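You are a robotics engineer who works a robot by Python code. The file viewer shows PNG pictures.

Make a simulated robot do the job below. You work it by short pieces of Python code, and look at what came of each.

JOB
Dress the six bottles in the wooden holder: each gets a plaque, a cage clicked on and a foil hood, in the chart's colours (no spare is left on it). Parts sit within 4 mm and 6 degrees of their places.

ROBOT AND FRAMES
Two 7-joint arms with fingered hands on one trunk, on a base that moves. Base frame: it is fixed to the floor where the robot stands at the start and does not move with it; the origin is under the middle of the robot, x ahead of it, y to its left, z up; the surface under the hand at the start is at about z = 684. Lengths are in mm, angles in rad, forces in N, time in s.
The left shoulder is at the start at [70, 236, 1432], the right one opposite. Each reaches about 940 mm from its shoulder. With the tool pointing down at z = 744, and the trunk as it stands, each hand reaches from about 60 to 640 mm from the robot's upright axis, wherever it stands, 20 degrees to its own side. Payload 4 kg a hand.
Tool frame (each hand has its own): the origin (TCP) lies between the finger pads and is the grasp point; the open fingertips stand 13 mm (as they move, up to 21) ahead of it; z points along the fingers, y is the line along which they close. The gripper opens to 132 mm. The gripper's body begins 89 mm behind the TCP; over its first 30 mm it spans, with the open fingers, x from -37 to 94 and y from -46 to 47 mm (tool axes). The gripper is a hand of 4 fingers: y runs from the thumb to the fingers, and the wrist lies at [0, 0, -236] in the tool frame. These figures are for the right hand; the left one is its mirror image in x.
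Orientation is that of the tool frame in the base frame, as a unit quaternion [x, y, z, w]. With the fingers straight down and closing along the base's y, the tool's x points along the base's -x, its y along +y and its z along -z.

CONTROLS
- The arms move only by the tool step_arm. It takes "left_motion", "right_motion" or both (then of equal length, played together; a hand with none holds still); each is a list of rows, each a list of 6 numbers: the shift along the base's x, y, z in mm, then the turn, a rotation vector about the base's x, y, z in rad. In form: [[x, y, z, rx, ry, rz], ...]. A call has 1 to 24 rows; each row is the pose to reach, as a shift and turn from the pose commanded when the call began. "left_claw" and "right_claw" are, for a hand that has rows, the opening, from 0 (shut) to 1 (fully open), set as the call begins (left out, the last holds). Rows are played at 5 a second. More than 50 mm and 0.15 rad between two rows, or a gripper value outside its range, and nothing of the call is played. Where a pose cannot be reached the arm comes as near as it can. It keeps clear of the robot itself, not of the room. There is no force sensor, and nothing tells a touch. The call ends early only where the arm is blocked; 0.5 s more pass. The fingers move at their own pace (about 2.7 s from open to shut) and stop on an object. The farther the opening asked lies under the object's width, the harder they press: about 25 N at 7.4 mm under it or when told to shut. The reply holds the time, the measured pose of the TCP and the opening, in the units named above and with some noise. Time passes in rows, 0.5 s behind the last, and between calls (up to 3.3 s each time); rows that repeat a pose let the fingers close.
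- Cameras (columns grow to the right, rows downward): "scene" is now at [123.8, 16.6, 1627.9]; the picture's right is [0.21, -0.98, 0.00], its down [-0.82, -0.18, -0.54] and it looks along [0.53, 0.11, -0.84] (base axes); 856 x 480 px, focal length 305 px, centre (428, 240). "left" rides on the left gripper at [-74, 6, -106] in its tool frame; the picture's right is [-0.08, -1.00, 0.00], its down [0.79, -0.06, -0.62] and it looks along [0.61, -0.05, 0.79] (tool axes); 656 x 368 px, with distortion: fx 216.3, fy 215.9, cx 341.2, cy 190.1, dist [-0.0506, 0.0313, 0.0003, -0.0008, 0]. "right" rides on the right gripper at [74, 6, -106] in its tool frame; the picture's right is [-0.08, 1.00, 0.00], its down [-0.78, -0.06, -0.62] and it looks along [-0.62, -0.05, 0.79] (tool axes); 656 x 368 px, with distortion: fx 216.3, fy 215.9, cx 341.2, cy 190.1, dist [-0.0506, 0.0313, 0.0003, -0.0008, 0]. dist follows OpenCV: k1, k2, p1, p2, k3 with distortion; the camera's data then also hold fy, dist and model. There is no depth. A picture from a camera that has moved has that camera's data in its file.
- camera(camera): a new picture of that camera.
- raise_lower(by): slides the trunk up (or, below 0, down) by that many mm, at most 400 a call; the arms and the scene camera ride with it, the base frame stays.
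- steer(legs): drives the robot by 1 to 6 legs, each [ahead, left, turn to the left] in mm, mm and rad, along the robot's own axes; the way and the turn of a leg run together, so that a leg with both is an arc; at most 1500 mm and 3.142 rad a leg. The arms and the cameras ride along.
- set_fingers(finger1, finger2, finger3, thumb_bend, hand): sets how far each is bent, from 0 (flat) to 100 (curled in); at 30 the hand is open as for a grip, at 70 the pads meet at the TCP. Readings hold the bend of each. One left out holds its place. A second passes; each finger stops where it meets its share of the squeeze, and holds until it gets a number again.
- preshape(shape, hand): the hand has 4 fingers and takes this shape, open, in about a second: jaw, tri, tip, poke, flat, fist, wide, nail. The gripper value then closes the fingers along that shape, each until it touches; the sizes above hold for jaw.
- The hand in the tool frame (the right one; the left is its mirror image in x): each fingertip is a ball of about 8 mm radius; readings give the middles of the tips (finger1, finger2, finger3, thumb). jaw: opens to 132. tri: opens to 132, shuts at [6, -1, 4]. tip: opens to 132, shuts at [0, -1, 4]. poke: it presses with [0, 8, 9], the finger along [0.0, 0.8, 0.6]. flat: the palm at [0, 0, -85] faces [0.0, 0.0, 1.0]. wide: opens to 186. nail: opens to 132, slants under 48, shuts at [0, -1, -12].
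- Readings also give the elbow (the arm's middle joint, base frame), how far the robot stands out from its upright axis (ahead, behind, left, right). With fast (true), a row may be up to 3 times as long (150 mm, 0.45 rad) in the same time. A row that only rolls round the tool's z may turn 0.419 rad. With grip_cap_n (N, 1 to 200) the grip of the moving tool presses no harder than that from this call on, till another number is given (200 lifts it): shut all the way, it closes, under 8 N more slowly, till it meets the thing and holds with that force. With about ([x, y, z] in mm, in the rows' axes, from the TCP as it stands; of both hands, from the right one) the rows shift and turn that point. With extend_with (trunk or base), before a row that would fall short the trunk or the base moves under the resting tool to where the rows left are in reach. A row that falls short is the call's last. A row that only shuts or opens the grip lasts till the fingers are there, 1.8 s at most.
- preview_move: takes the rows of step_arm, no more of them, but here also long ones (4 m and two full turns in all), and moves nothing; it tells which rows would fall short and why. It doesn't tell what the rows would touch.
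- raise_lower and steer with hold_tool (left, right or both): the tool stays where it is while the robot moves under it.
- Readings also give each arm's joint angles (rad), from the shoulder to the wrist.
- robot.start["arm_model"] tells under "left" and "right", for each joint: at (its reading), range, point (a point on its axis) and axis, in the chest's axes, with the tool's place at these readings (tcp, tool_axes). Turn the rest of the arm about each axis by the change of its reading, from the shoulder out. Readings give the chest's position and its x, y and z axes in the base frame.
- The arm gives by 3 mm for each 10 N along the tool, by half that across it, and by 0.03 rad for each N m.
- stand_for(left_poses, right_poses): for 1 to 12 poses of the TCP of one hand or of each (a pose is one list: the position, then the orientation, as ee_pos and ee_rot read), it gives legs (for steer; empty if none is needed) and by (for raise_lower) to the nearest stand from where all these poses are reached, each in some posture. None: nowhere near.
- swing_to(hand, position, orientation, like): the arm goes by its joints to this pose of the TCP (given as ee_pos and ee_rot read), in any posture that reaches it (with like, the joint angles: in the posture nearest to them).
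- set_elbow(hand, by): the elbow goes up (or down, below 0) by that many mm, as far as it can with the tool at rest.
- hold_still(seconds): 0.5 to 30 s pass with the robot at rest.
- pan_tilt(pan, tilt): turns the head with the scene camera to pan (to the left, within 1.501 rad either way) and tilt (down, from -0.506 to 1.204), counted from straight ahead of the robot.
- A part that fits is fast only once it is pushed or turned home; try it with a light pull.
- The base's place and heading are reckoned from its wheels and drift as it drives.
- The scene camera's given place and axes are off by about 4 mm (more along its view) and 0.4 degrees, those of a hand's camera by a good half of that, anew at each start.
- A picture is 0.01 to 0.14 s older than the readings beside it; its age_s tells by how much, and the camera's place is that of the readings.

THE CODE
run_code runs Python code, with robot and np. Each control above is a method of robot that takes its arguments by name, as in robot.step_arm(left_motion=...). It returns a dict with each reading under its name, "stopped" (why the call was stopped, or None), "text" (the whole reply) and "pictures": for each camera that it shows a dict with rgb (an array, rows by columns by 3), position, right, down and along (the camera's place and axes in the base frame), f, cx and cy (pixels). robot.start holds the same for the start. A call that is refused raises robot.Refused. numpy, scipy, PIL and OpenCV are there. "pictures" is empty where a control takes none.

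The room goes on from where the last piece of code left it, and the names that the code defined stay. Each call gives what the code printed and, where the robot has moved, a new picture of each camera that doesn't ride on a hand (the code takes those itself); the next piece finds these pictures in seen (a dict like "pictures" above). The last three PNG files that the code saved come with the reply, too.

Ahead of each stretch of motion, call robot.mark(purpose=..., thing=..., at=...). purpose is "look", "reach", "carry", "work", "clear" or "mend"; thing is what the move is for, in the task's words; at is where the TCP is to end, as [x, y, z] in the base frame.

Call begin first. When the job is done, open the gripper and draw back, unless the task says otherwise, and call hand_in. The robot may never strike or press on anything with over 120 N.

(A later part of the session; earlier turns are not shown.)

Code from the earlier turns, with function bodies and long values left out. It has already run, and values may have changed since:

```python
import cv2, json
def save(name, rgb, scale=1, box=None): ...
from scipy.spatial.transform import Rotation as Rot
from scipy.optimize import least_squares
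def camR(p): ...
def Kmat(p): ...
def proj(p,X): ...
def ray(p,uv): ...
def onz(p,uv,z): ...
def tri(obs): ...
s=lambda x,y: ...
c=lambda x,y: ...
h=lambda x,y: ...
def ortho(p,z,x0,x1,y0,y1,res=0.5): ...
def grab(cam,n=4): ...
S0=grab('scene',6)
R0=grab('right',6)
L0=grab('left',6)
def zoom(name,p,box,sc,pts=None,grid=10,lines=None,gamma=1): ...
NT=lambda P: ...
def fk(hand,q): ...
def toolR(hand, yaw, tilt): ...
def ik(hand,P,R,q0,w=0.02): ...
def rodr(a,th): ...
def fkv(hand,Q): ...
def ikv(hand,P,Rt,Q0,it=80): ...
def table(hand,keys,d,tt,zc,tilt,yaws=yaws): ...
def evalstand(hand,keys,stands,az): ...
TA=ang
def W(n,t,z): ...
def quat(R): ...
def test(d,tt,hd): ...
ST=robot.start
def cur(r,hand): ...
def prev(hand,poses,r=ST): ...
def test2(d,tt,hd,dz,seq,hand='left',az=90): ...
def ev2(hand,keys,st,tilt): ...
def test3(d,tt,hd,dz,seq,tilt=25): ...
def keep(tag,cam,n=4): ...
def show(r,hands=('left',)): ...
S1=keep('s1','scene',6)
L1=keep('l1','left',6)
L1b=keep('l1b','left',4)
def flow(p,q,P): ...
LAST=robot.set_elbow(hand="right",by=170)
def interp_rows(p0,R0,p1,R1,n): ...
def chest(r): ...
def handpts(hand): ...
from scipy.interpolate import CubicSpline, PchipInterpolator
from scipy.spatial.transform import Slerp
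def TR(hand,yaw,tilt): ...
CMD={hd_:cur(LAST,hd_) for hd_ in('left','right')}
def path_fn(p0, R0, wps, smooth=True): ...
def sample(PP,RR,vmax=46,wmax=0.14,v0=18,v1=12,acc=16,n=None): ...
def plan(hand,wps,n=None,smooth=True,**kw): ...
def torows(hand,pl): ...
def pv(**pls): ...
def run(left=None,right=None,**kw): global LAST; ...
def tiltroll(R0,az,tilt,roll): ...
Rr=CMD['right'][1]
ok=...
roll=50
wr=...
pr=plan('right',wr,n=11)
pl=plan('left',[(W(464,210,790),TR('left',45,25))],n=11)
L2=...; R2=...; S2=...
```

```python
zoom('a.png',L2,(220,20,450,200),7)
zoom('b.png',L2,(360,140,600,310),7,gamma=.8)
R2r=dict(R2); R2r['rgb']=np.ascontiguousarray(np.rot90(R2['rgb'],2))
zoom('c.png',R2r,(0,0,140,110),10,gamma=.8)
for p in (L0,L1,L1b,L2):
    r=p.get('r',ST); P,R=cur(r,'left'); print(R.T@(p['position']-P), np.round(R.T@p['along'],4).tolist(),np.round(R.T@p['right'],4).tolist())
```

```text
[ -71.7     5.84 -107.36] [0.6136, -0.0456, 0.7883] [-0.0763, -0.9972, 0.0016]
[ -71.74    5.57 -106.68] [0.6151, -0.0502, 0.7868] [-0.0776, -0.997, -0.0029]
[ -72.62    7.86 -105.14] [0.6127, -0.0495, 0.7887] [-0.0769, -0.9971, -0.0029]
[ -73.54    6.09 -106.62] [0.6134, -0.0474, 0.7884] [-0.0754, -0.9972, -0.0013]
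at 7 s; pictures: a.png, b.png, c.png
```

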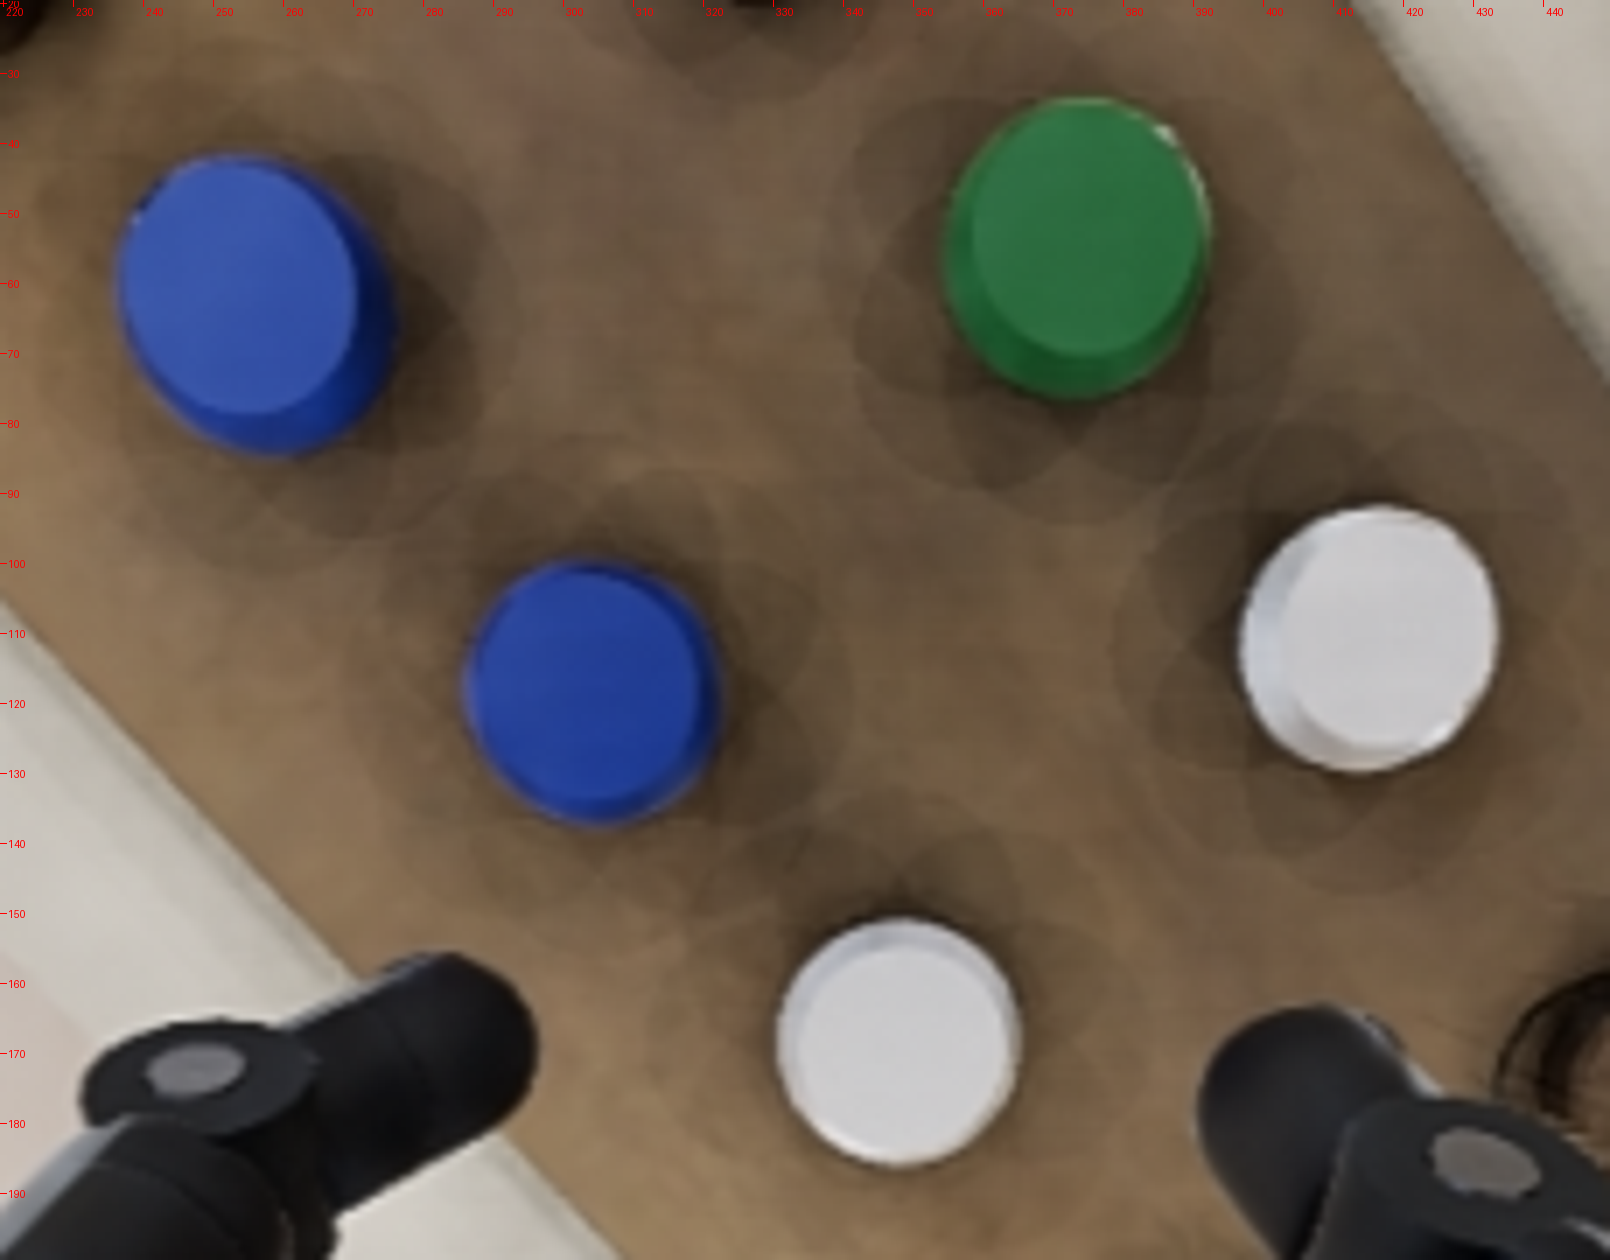

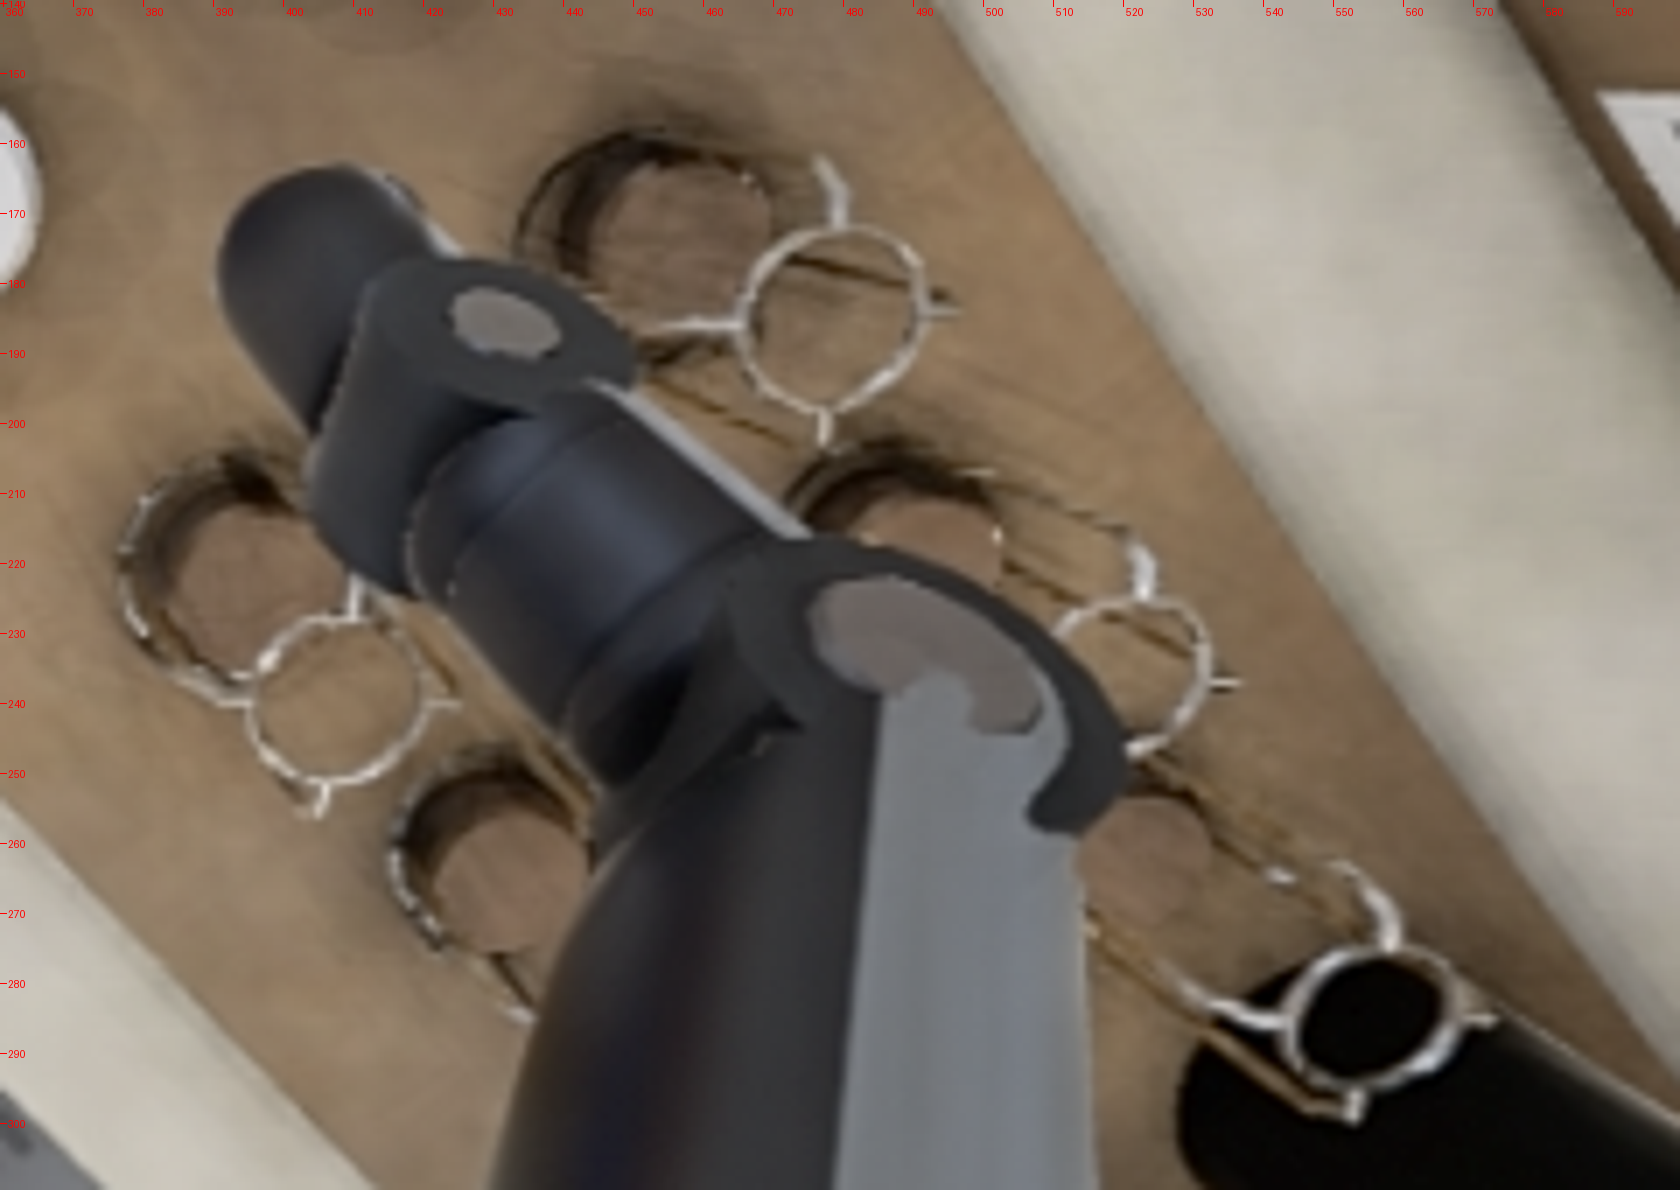

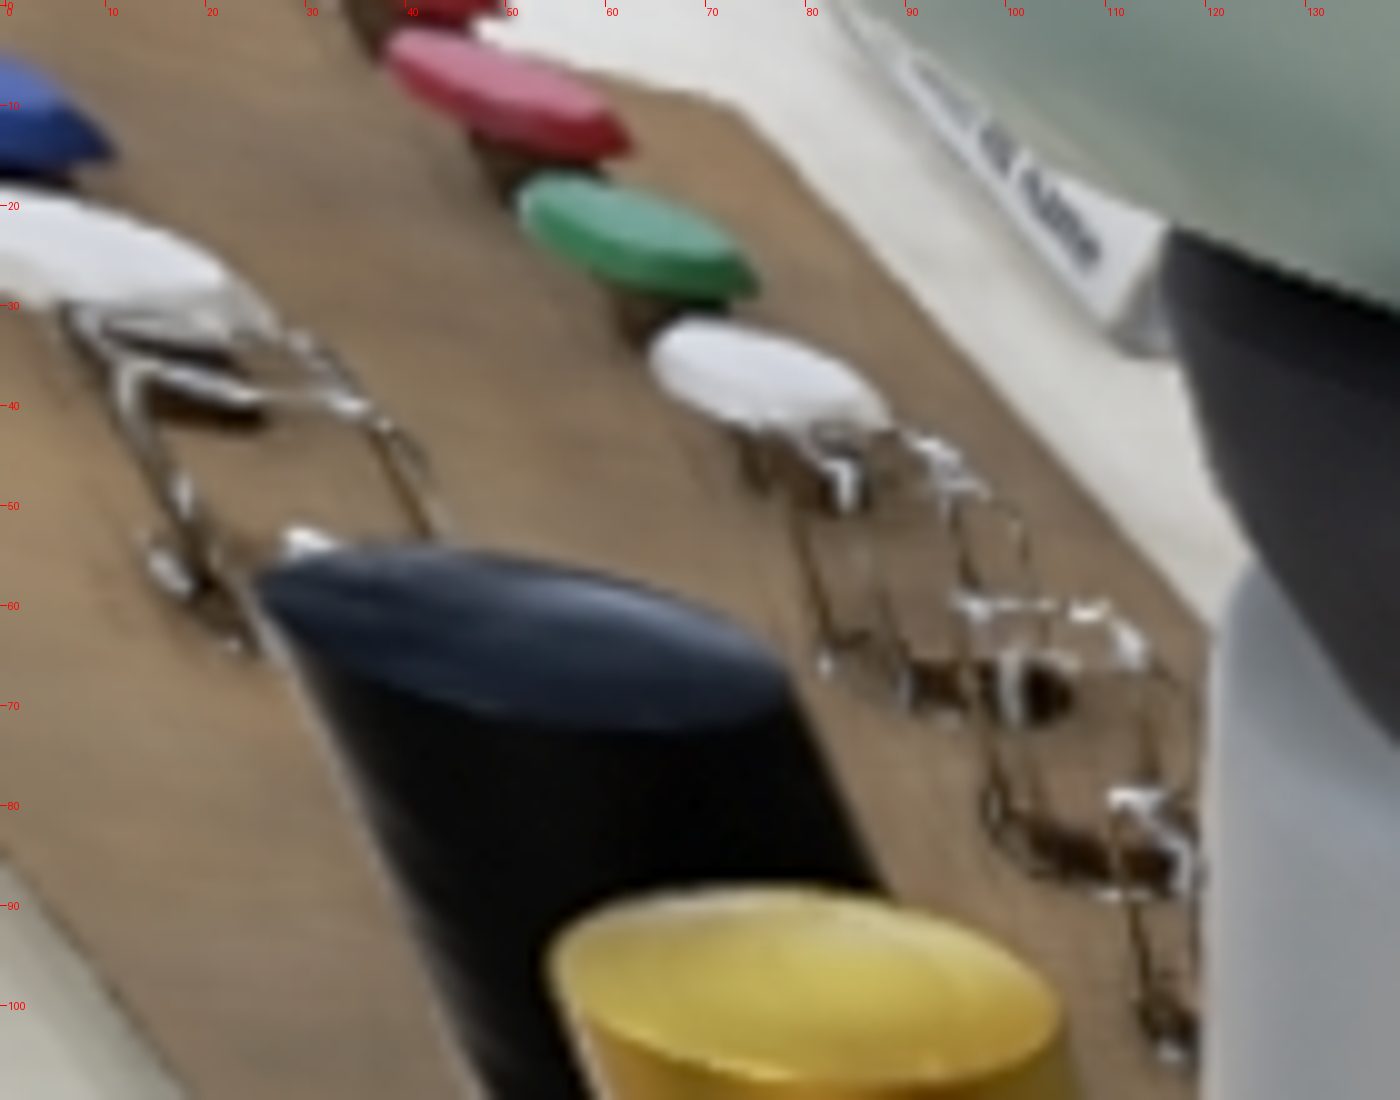

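```python
from scipy.ndimage import map_coordinates, gaussian_filter
MOUNT={'left':(np.array([-74,6,-106.]),None),'right':(np.array([74,6,-106.]),None)}
def adj(p,d):
    # d: shift (mm) and turn (deg) in the camera's own axes
    Rc=camR(p); q=dict(p); q['position']=np.asarray(p['position'])+Rc.T@d[:3]
    Rn=Rot.from_rotvec(np.radians(d[3:6])).as_matrix().T@Rc
    q['right'],q['down'],q['along']=Rn; return q
def moved(p,d):
    Rz=Rot.from_euler('z',d[2],degrees=True).as_matrix(); q=dict(p)
    q['position']=Rz@p['position']+[d[0],d[1],0]
    for k in('right','down','along'): q[k]=Rz@p[k]
    return q
def circ(c,r,N=48,R=None):
    a=np.linspace(0,2*np.pi,N,endpoint=False); v=np.c_[np.cos(a),np.sin(a),np.zeros(N)]*r
    return np.asarray(c)+(v if R is None else v@R.T)
def normals(uv):
    tg=np.roll(uv,-1,0)-np.roll(uv,1,0); nr=np.c_[tg[:,1],-tg[:,0]]; nr/=np.linalg.norm(nr,axis=1,keepdims=True)
    if np.mean(np.sum(nr*(uv-uv.mean(0)),1))<0: nr=-nr
    return nr
def fimg(p):
    if 'fi' not in p: p['fi']=gaussian_filter(np.asarray(p['rgb']).astype(float),(.5,.5,0))
    return p['fi']
def edges(p,uv,nr,rng=2.5,thr=6):
    im=fimg(p); ss=np.arange(-rng-.5,rng+.51,.125)
    P=uv[:,None]+nr[:,None]*ss[None,:,None]
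    prof=np.stack([map_coordinates(im[:,:,k],[P[:,:,1],P[:,:,0]],order=3,mode='nearest') for k in range(3)],2)
    g=np.linalg.norm(prof[:,8:]-prof[:,:-8],axis=2); sm=ss[4:-4]
    i=(g*np.exp(-.5*(sm/(rng*1.2))**2)).argmax(1)
    for _ in range(4):
        ii=np.clip(i,1,len(sm)-2); ar=np.arange(len(i)); i=np.where(g[ar,ii+1]>g[ar,ii],ii+1,np.where(g[ar,ii-1]>g[ar,ii],ii-1,ii))
    ok=(i>0)&(i<len(sm)-1)&(g[np.arange(len(i)),i]>thr)&(uv[:,0]>3)&(uv[:,1]>3)&(uv[:,0]<im.shape[1]-4)&(uv[:,1]<im.shape[0]-4)
    return uv+nr*sm[i][:,None],ok
def sd_poly(poly,pts):
    c_=poly.astype(np.float32).reshape(-1,1,2)
    return -np.array([cv2.pointPolygonTest(c_,(float(u),float(v)),True) for u,v in pts])
def handmask(p):
    if 'hm' not in p:
        im=fimg(p); m=((im.max(2)<70)&((im.max(2)-im.min(2))<16)).astype(np.uint8)
        m=cv2.morphologyEx(m,cv2.MORPH_OPEN,np.ones((4,4),np.uint8)); p['hm']=cv2.dilate(m,np.ones((7,7),np.uint8))
    return p['hm']
def notmasked(p,uv):
    m=handmask(p); u=np.clip(np.round(uv).astype(int),0,[m.shape[1]-1,m.shape[0]-1]); return m[u[:,1],u[:,0]]==0
def cone_obs(p,q,c,r1,r2,hh,rng=2.5,R=None,N=48,inner=True,mask=True):
    ax=np.array([0,0,1.]) if R is None else R[:,2]
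    A=proj(q,circ(c,r1,N,R)); Bq=proj(q,circ(np.asarray(c)-ax*hh,r2,N,R))
    dA=sd_poly(Bq,A); dB=sd_poly(A,Bq); out=[]
    for k,(uv,use) in enumerate(((A,(dA>0.3)|((dA<-2.8)&inner)),(Bq,dB>0.3))):
        nr=normals(uv); e,ok=edges(p,uv,nr,rng); ok&=use
        if mask: ok&=notmasked(p,uv)
        out.append((np.where(ok)[0],e[ok],nr[ok]))
    return out
def cone_res(q,c,r1,r2,hh,ob,R=None,N=48):
    ax=np.array([0,0,1.]) if R is None else R[:,2]
    return np.concatenate([np.sum((proj(q,circ(np.asarray(c)-ax*h_,r,N,R)[i])-e)*nr,1) if len(i) else np.zeros(0) for (i,e,nr),r,h_ in zip(ob,(r1,r2),(0,hh))])
PN={'r1':(545,391),'r2':(545,331),'g1':(545,270),'w1':(545,210),'g2':(464,391),'b1':(464,331),'b2':(464,270),'w2':(464,210)}
for p in (L2,L1b,S2):
    print(p['tag'],proj(p,[W(*v,709) for v in PN.values()]).round(1).tolist())
P,R=cur(L2['r'],'left'); print(proj(L2,P+np.array(L2['r']['left_fingertips'])@R.T))
```

```text
l2 [[260.2, -94.5], [316.4, -13.8], [364.2, 49.5], [406.0, 104.5], [191.4, -5.9], [247.5, 58.0], [296.3, 113.2], [339.7, 162.5]]
l1b [[162.0, 107.8], [196.8, 108.5], [231.8, 108.9], [266.2, 109.3], [182.3, 149.8], [212.6, 150.2], [243.4, 150.6], [273.8, 151.0]]
s2 [[275.5, 307.5], [293.8, 310.3], [312.5, 313.3], [331.1, 316.2], [264.1, 333.2], [283.2, 336.3], [302.7, 339.5], [322.2, 342.7]]
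[[135.29 137.42]
 [282.95 170.57]
 [180.32 206.69]
 [402.18 179.06]]
at 7 s; pictures: none, as the robot has not moved
```

```python
c0=onz(L2,[(348.5,170),(303.5,117.5),(254.5,60),(374.5,52.5),(418.5,109)],707); print(NT(c0))
off=np.mean(c0-np.array([W(*PN[k],707) for k in('w2','b2','b1','g1','w1')]),0); print(off)
PP={k:W(*v,707)+off for k,v in PN.items()}
def viewoff(p,q,pts):
    # coarse image shift from plaque colour blobs
    im=fimg(p); sat=im.max(2)-im.min(2); R_,G_,B_=im[...,0],im[...,1],im[...,2]
    masks={'r':(R_>1.8*G_)&(R_>90),'g':(G_>R_*1.25)&(G_>B_*1.1)&(sat>30),'b':(B_>R_*1.5)&(sat>40),'w':(im.min(2)>170)&(sat<18)}
    out={}
    for k,X in pts.items():
        u=proj(q,X)[0]; n,lab,st,cen=cv2.connectedComponentsWithStats(masks[k[0]].astype(np.uint8))
        if n<2: continue
        d=np.linalg.norm(cen[1:]-u,axis=1)+(st[1:,4]<20)*1e3+(st[1:,4]>6000)*1e3; j=d.argmin()
        if d[j]<14: out[k]=cen[1+j]
    return out
VW=[L2,L1b,S2,L0,S0]
blobs=[viewoff(p,p,PP if p not in () and p.get('tag') else {k:W(*v,707) for k,v in PN.items()}) for p in VW] if False else [viewoff(p,p,PP if p.get('tag') else {k:W(*v,707) for k,v in PN.items()}) for p in VW]
print([list(b) for b in blobs])
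L0['cam']='left'; S0['cam']='scene'; R0['cam']='right'
for k in('r2','g2'): blobs[0].pop(k,None)
blobs[3].pop('g2',None)
for k in ('r1','r2','g2','b1','b2','w2','w1'): blobs[2].pop(k,None)
VW.append(S1); blobs.append(viewoff(S1,S1,PP))
keys=list(PP)
def unpack(x):
    mo={'left':x[:6],'scene':x[6:12]}; od=x[12:15]; z=x[15]; sh=x[16:19]; xy=x[19:35].reshape(8,2); vn=x[35:].reshape(-1,6)
    qs=[adj(moved(p,od) if not p.get('tag') else p,mo[p['cam']]+vn[i]) for i,p in enumerate(VW)]
    return mo,od,z,sh,{k:np.r_[xy[i],z] for i,k in enumerate(keys)},vn,qs
def priors(mo,od,vn):
    return np.r_[mo['left']/[2,2,2,.25,.25,.25],mo['scene']/[3,3,5,.4,.4,.4],od/[10,10,1],np.concatenate([v/(np.array([.7,.7,.7,.13,.13,.13]) if p['cam']!='scene' else np.array([.5,.5,.5,.05,.05,.05])) for v,p in zip(vn,VW)])]
x0=np.r_[np.zeros(15),707,15,17.2,7,np.array([PP[k][:2] for k in keys]).ravel(),np.zeros(6*len(VW))]
def res0(x):
    mo,od,z,sh,C,vn,qs=unpack(x)
    return np.r_[np.concatenate([(proj(q,C[k]-[0,0,4])[0]-u)/.6 for q,b in zip(qs,blobs) for k,u in b.items()]),priors(mo,od,vn),(sh-[15,17.2,7])]
r=least_squares(res0,x0,loss='soft_l1'); x=r.x
for it in range(3):
    mo,od,z,sh,C,vn,qs=unpack(x)
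    OB=[(i,k,cone_obs(p,qs[i],C[k],*sh,rng=2 if it==0 else 1.2,N=32,inner=(i==0))) for i,p in enumerate(VW) if p['cam']!='scene' for k in blobs[i]]
    def res1(x):
        mo,od,z,sh,C,vn,qs=unpack(x)
        a=np.concatenate([cone_res(qs[i],C[k],*sh,ob,N=32) for i,k,ob in OB])/0.7
        b=np.concatenate([(proj(q,C[k]-[0,0,4])[0]-u)/.5 for q,b,p in zip(qs,blobs,VW) if p['cam']=='scene' for k,u in b.items()])
        return np.r_[a,b,priors(mo,od,vn)]
    r=least_squares(res1,x,loss='soft_l1'); x=r.x
mo,od,z,sh,C,vn,qs=unpack(x)
print('mount',mo,'od',od,'z',z,'shape',sh); print(vn); print({k:NT(v)[0].round(1).tolist() for k,v in C.items()})
cov=np.linalg.inv(r.jac.T@r.jac); print('sd',np.sqrt(np.diag(cov))[:21])
lines=[]
for k in C: lines+= [proj(qs[0],circ(C[k],sh[0])),proj(qs[0],circ(C[k]-[0,0,sh[2]],sh[1]))]
zoom('a.png',L2,(220,20,450,200),6,lines=lines)
```

```text
[[465.52 198.66 707.  ]
 [466.28 263.23 707.  ]
 [467.34 326.88 707.  ]
 [551.07 262.66 707.  ]
 [552.23 198.99 707.  ]]
[ 5.98 -6.84  0.  ]
[['r2', 'g1', 'w1', 'g2', 'b1', 'b2', 'w2'], ['r1', 'r2', 'g1', 'w1', 'g2', 'b1', 'b2', 'w2'], ['r2', 'g1', 'w1', 'w2'], ['r1', 'r2', 'g1', 'w1', 'g2', 'b1', 'b2', 'w2'], ['r1', 'r2', 'g1', 'w1', 'g2', 'b1', 'b2', 'w2']]
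mount {'left': array([ 0.41,  0.21,  1.05, -0.08, -0.01, -0.02]), 'scene': array([ 1.64, -0.53, -0.41,  0.07,  0.27,  0.02])} od [ 3.78 -0.92 -0.04] z 716.3621759827793 shape [15.32 16.21  4.81]
[[ 0.09 -0.15  0.03  0.01 -0.01 -0.01]
 [ 0.07  0.44 -0.13 -0.08 -0.02 -0.01]
 [-0.02  0.02 -0.01 -0.   -0.   -0.  ]
 [-0.11 -0.21  0.22  0.04  0.03  0.02]
 [ 0.06  0.03  0.02 -0.    0.01 -0.  ]
 [ 0.01 -0.06 -0.01  0.01 -0.    0.  ]]
{'r1': [547.0, 379.4, 716.4], 'r2': [546.7, 319.6, 716.4], 'g1': [546.4, 259.7, 716.4], 'w1': [546.1, 199.9, 716.4], 'g2': [467.3, 380.1, 716.4], 'b1': [466.6, 320.0, 716.4], 'b2': [466.4, 260.2, 716.4], 'w2': [466.4, 200.3, 716.4]}
sd [1.62 1.58 2.01 0.2  0.18 0.21 3.29 2.83 4.17 0.2  0.22 0.26 1.74 1.9  0.19 2.5  0.26 0.09 0.58 1.74 2.23]
at 7 s; pictures: a.png
```

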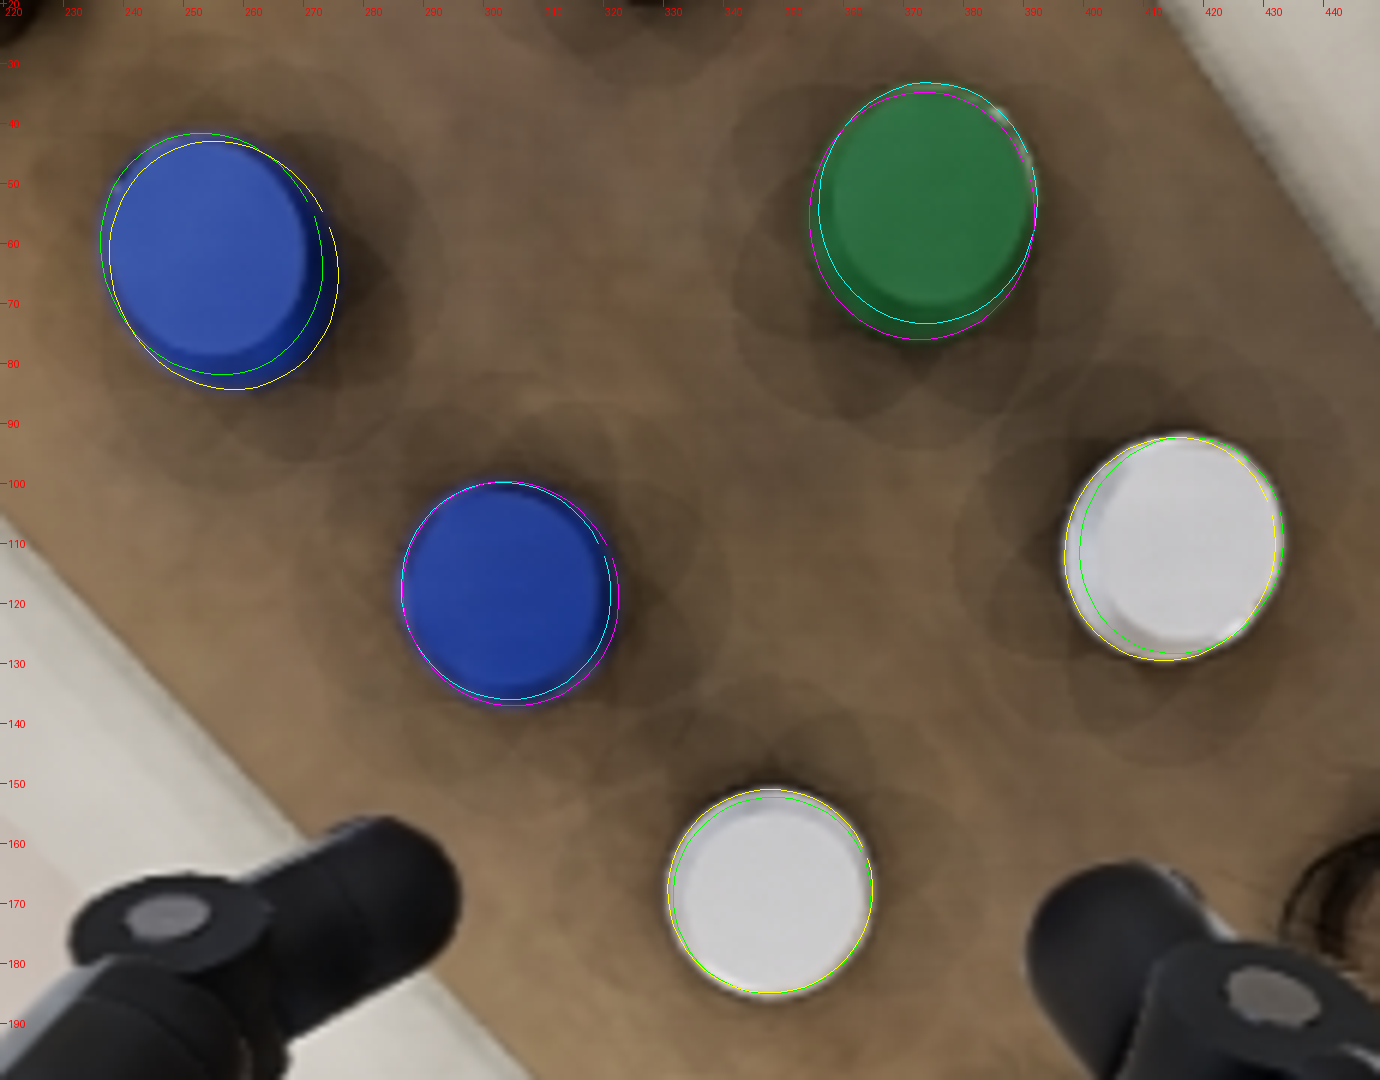

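```python
def sphere_sil(q,c,r,angs):
    d=c-q['position']; D=np.linalg.norm(d); d/=D
    e1=np.cross(q['down'],d); e1/=np.linalg.norm(e1); e2=np.cross(d,e1)
    a=np.radians(angs); rr=r*np.sqrt(1-(r/D)**2)
    return proj(q,c-d*r*r/D+rr*(np.cos(a)[:,None]*e1+np.sin(a)[:,None]*e2))
def toolcam(p,hand='left'):
    # camera in the tool frame, nominal
    q={k:p[k] for k in('f','fy','cx','cy','dist')}; q.update(CT[hand]); return q
CT={}
al=np.array([.6136,-.0480,.7881]); ri=np.array([-.0770,-.9970,-.0008]); al/=np.linalg.norm(al); ri-=al*(ri@al); ri/=np.linalg.norm(ri)
CT['left']={'position':np.array([-73.5,6,-106.3]),'right':ri,'down':np.cross(al,ri),'along':al}
qt=toolcam(L2)
def fit_ball(p,c,angs,r=9):
    c=np.array(c,float); c0=c.copy()
    for it in range(4):
        uv=sphere_sil(qt,c,r,angs); nr=uv-proj(qt,c); nr/=np.linalg.norm(nr,axis=1,keepdims=True)
        e,ok=edges(p,uv,nr,3 if it==0 else 1.5)
        f=lambda v:np.sum((sphere_sil(qt,np.r_[c0+qt['right']*v[0]+qt['down']*v[1]],v[2],angs)-e)*nr,1)[ok]
        s_=least_squares(f,[0,0,r],loss='soft_l1'); c=c0+qt['right']*s_.x[0]+qt['down']*s_.x[1]; r=s_.x[2]
    return c,r,np.std(s_.fun)
lines=[]
for p,c,angs in [(L2,(0,36.2,4.9),np.arange(-100,50,8)),(L2,(0,-37.9,4),np.arange(150,290,8)),(L1b,(0,74,4.9),np.arange(-130,20,8)),(L1b,(0,-75.5,4),np.arange(160,320,8))]:
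    c_,r_,sd=fit_ball(p,c,angs); print(c,c_,r_,sd,proj(qt,c_),proj(qt,np.array(c)))
    if p is L2: lines.append(sphere_sil(qt,c_,r_,np.arange(0,361,10)))
x[15]=718.5; x[16:19]=[13.8,16.2,7]
for it in range(3):
    mo,od,z,sh,C,vn,qs=unpack(x)
    OB=[(i,k,cone_obs(p,qs[i],C[k],*sh,rng=1.2,N=32,inner=(i==0))) for i,p in enumerate(VW) if p['cam']!='scene' for k in blobs[i]]
    r=least_squares(res1,x,loss='soft_l1'); x=r.x
mo,od,z,sh,C,vn,qs=unpack(x)
print('mount',mo,'od',od,'z',z,'shape',sh); print({k:NT(v)[0].round(1).tolist() for k,v in C.items()})
for k in C: lines+= [proj(qs[0],circ(C[k],sh[0])),proj(qs[0],circ(C[k]-[0,0,sh[2]],sh[1]))]
zoom('a.png',L2,(220,20,450,200),6,lines=lines)
```

```text
(0, 36.2, 4.9) [-0.08 36.16  4.96] 8.331808555685333 0.15264820555446063 [[282.41 169.47]] [[282.33 169.62]]
(0, -37.9, 4) [  0.05 -40.33   3.81] 9.499450153683757 0.1545150590608125 [[406.08 178.6 ]] [[402.22 178.11]]
(0, 74, 4.9) [-0.17 75.54  5.13] 7.930839321684816 0.1808781996440447 [[217.37 165.19]] [[219.83 165.79]]
(0, -75.5, 4) [  2.26 -79.72   1.98] 11.733349120422854 0.4551481799159595 [[465.86 187.07]] [[459.66 181.93]]
mount {'left': array([ 0.46,  0.46,  1.26, -0.12, -0.  , -0.04]), 'scene': array([ 1.45, -0.61, -0.35,  0.11,  0.24,  0.06])} od [ 4.29 -1.32 -0.02] z 720.4819384964142 shape [13.65 16.26  7.51]
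{'r1': [546.7, 378.3, 720.5], 'r2': [546.2, 319.0, 720.5], 'g1': [545.9, 259.3, 720.5], 'w1': [545.7, 199.6, 720.5], 'g2': [467.4, 379.1, 720.5], 'b1': [466.6, 319.2, 720.5], 'b2': [466.3, 259.7, 720.5], 'w2': [466.1, 199.9, 720.5]}
at 7 s; pictures: a.png
```

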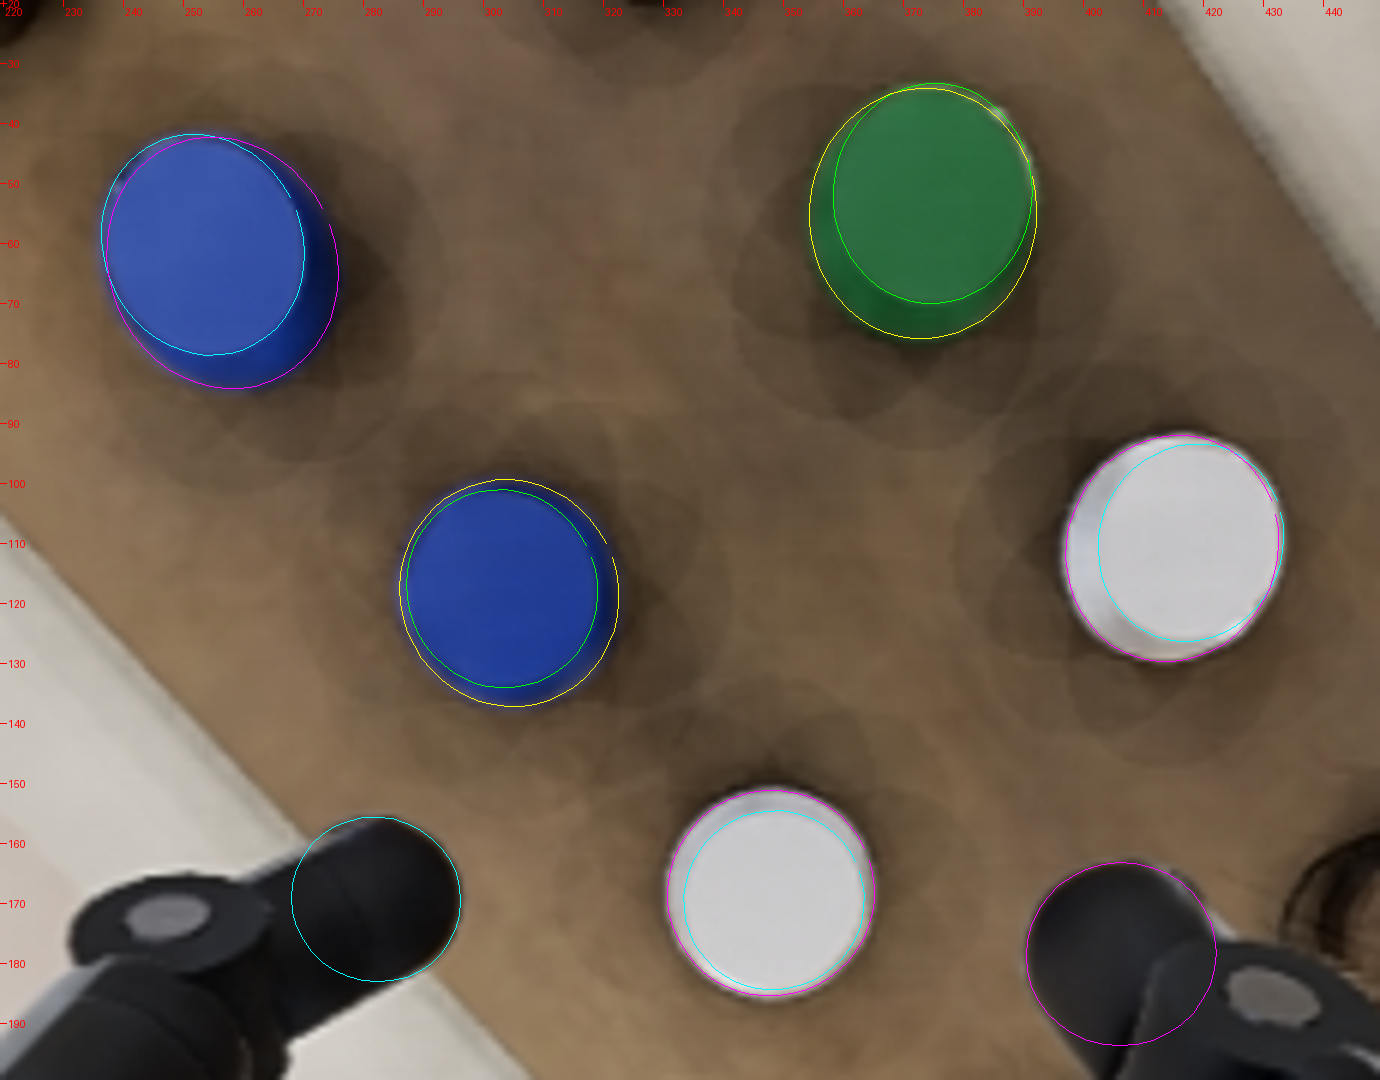

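```python
CTT={'left':adj(CT['left'],np.array([0,0,2.,0,0,0]))}
PC=np.array([0,-1.3,4.4]); PSH=(13.65,16.3,7.5); ZP=720.0
def toolpose(p):
    hand=p['cam']; P1,R1=cur(p['r'],hand)
    R2=camR(p).T@camR(CT[hand]); P2=p['position']-R2@CT[hand]['position']
    R=Rot.from_matrix(np.array([R1,R2])).mean().as_matrix()
    return (P1+P2)/2,R
def cam_at(p,P,R):
    c_=CTT[p['cam']]; q={k:p[k] for k in('f','fy','cx','cy','dist')}
    q['position']=P+R@c_['position']
    for k in('right','down','along'): q[k]=R@c_[k]
    return q
def look(tag,hand='left',n=4):
    p=keep(tag,hand,n); p['cmd']=(CMD[hand][0].copy(),CMD[hand][1].copy()); p['P'],p['R']=toolpose(p); p['q']=cam_at(p,p['P'],p['R']); return p
def fit_cone(p,c,sh,freez=False,rngs=(5,2.5,1.3,1.2),tilt=False,inner=True,zsd=None,mask=True):
    q=p['q']; c=np.array(c,float); z0=c[2]; v=np.r_[c,0,0]
    mk=lambda v:Rot.from_rotvec(np.radians([v[3],v[4],0])).as_matrix()
    for it,g in enumerate(rngs):
        ob=cone_obs(p,q,v[:3],*sh,rng=g,R=mk(v),inner=inner and g<2,mask=mask)
        zs=zsd or (20 if (freez and it>0) else .01)
        s_=least_squares(lambda v:np.r_[cone_res(q,v[:3],*sh,ob,R=mk(v))/.4,(v[2]-z0)/zs,v[3:]/(15 if tilt and it>1 else .01)],v,loss='soft_l1'); v=s_.x
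    return v,np.sqrt(np.mean(s_.fun[:-3]**2))*.4,len(s_.fun)-3,[proj(q,circ(v[:3],sh[0],R=mk(v))),proj(q,circ(v[:3]-mk(v)[:,2]*sh[2],sh[1],R=mk(v)))]
L2['cmd']=CMD['left']; L2['P'],L2['R']=toolpose(L2); L2['q']=cam_at(L2,L2['P'],L2['R'])
for k in('w2','b2','w1','g1','b1'):
    v,e,n,_=fit_cone(L2,C[k],PSH,freez=True); v2,*_=fit_cone(L2,np.r_[C[k][:2],ZP],PSH); print(k,NT(v[:3]),e,n,NT(v2[:3]))
v,*_=fit_cone(L2,np.r_[C['w2'][:2],ZP],PSH)
def shift(hand,d,**kw): return plan(hand,[(CMD[hand][0]+np.asarray(d,float),CMD[hand][1])],**kw)
tgt=np.r_[v[:2],ZP-6.5]-L2['R']@PC
robot.mark(purpose="reach",thing="white plaque",at=list(tgt))
run(left=shift('left',tgt-L2['P'],vmax=30),left_claw=0.36)
L3=look('l3'); v,e,n,ln=fit_cone(L3,v[:3],PSH,freez=True); print(NT(v[:3]),e,n,'rim centre - pinch',v[:3]-[0,0,7.5]-(L3['P']+L3['R']@PC))
zoom('a.png',L3,(220,90,470,260),6,lines=ln)
```

```text
w2 [[466.15 200.54 720.  ]] 0.19028345597397822 64 [[466.15 200.54 720.  ]]
b2 [[466.3  260.47 719.12]] 0.32782262847950006 67 [[466.31 260.35 720.  ]]
w1 [[545.52 200.44 720.24]] 0.19012247961221235 61 [[545.6  200.41 720.  ]]
g1 [[545.49 259.65 721.16]] 0.25682867945051546 66 [[545.86 259.82 720.  ]]
b1 [[466.55 320.15 718.73]] 0.3227128285881499 67 [[466.6  319.63 720.  ]]
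left t 8.7 NT [462.74 201.03 719.5 ] meas-cmd [-2.06  0.17  0.94] [-0.14  0.46 -0.06] open 46.8 q [0.752, 0.848, -2.168, 1.672, -0.195, -1.026, -1.817] chest z 1431.6
[[466.1  200.23 719.78]] 0.2759933103492824 68 rim centre - pinch [ 1.84 -1.45 -3.41]
at 9 s; pictures: scene, a.png
```

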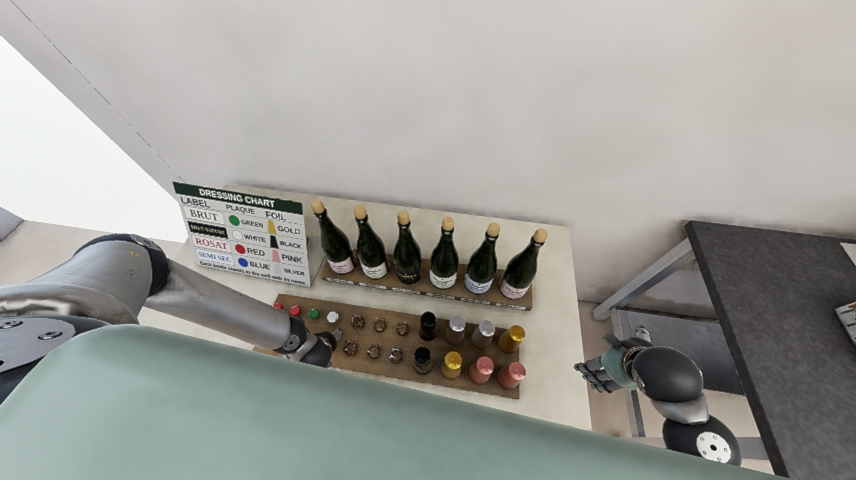

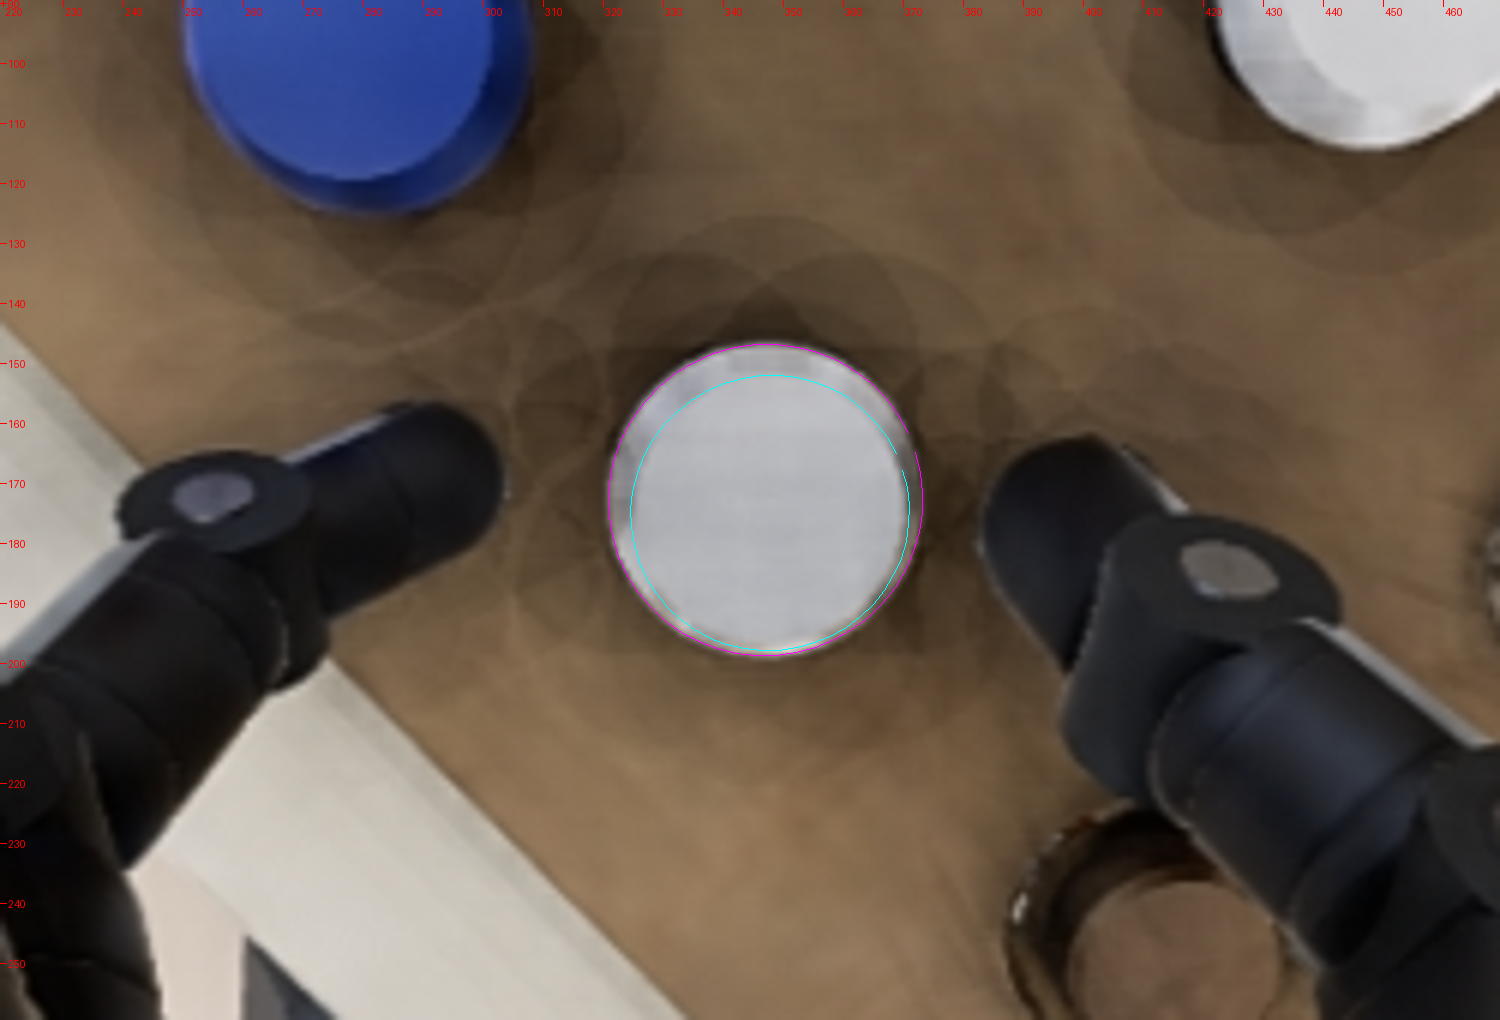

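```python
d=v[:3]-[0,0,6.7]-(L3['P']+L3['R']@PC)
run(left=shift('left',d))
L4=look('l4'); v,e,n,ln=fit_cone(L4,v[:3],PSH,freez=True); print(NT(v[:3]),e,n,'rim centre - pinch',v[:3]-[0,0,7.5]-(L4['P']+L4['R']@PC), L4['P']-L3['P'],d)
zoom('a.png',L4,(220,90,470,260),6,lines=ln)
```

```text
left t 9.4 NT [464.27 198.16 717.8 ] meas-cmd [-1.7  -0.78  1.85] [-0.14  0.46 -0.06] open 46.8 q [0.747, 0.838, -2.164, 1.66, -0.201, -1.023, -1.813] chest z 1431.6
[[467.01 199.44 720.04]] 0.25061590007231194 68 rim centre - pinch [ 0.33  0.46 -0.86] [ 2.58 -2.45 -2.29] [ 1.84 -1.45 -2.61]
at 9 s; pictures: scene, a.png
```

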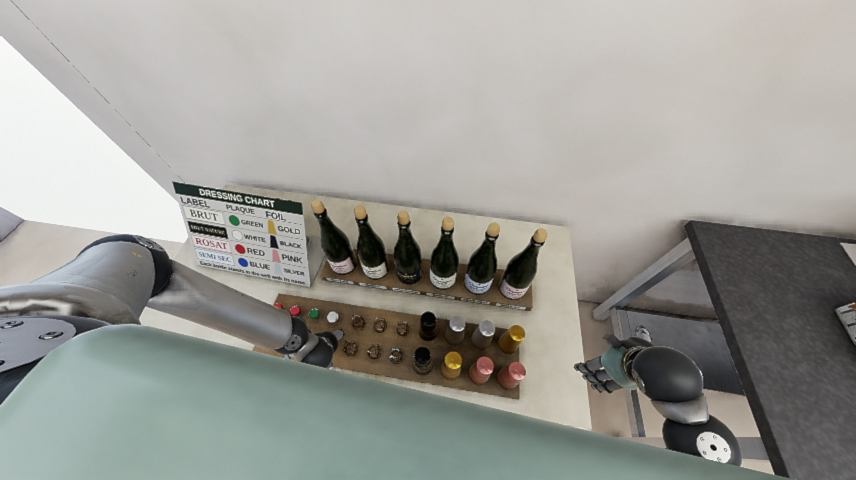

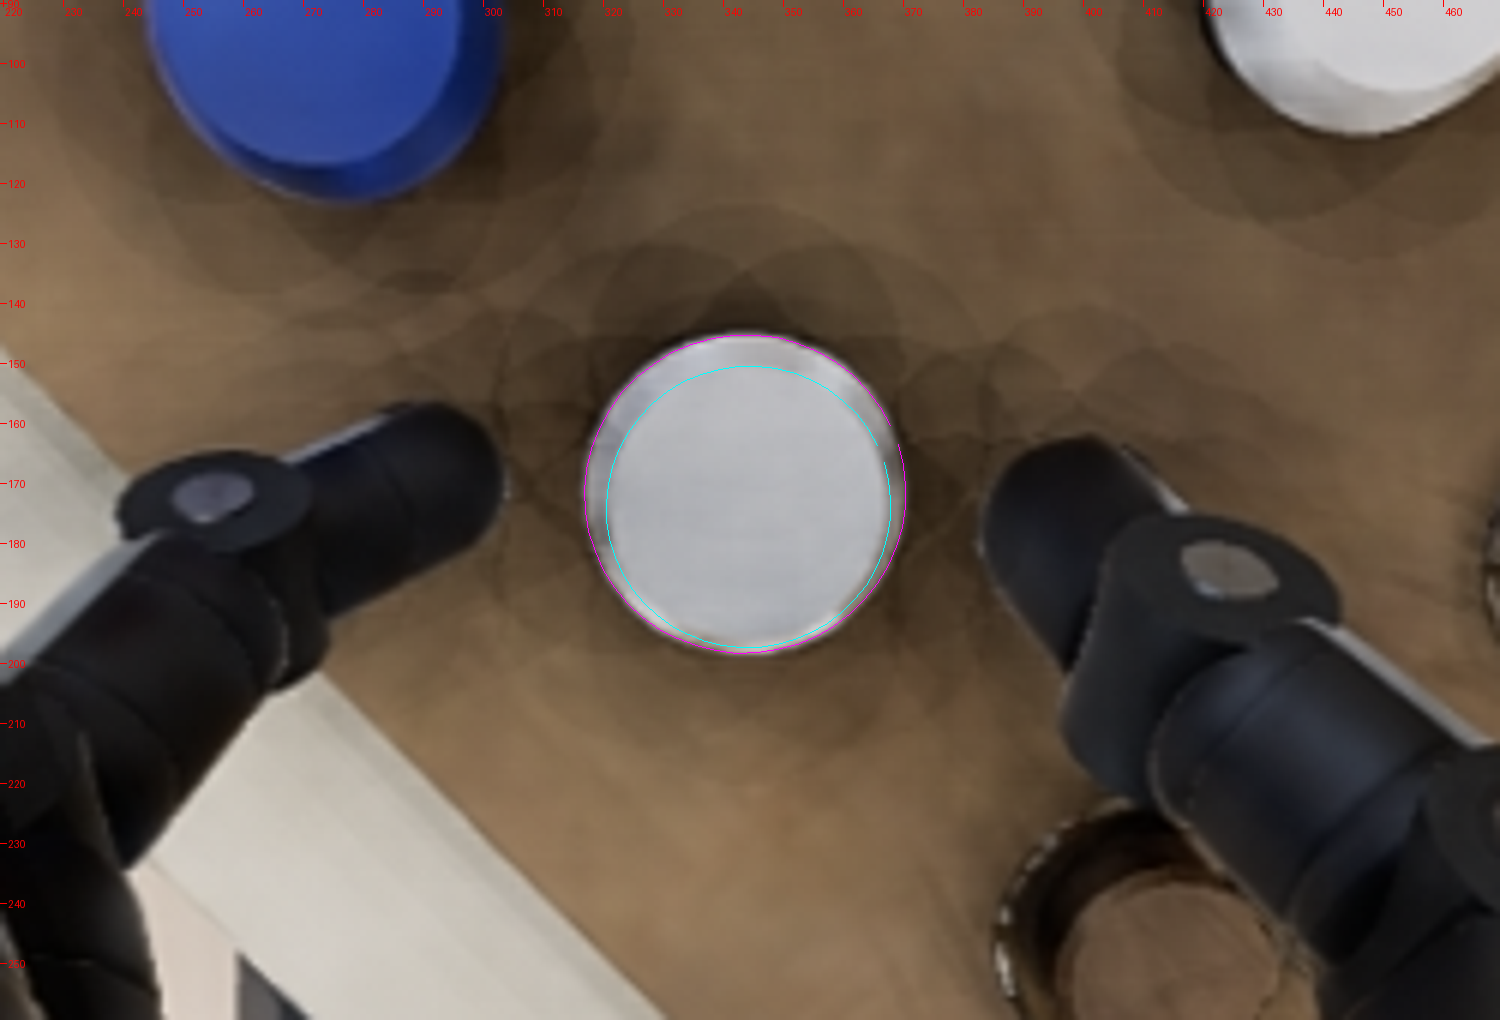

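```python
def grip(hand,claw,cap=None,n=1):
    global LAST
    kw={hand+'_motion':[[0]*6]*n,hand+'_claw':claw}
    if cap: kw['grip_cap_n']=cap
    LAST=robot.step_arm(**kw); print('grip t',LAST['time_s'],LAST['stopped'],'open',LAST[hand+'_opening'],LAST[hand+'_fingertips'],LAST[hand+'_bend'])
grip('left',0,6)
L5=look('l5'); v,e,n,ln=fit_cone(L5,v[:3],PSH,freez=True,tilt=True); print(NT(v[:3]),v[3:],e,n,'rim centre - pinch',v[:3]-[0,0,7.5]-(L5['P']+L5['R']@PC))
zoom('a.png',L5,(220,90,470,260),6,lines=ln)
```

```text
grip t 11.1 None open 25.1 [[-23.1, 90.9, -2.4], [-0.2, 18.7, 5.1], [23.3, 93.2, -4.6], [0.6, -21.6, 3.1]] [14.0, 63.0, 11.0, 63.0]
[[466.45 199.69 720.94]] [ 0.04 -1.47] 0.21097924184539713 42 rim centre - pinch [-0.29  0.13 -0.15]
at 11 s; pictures: scene, a.png
```

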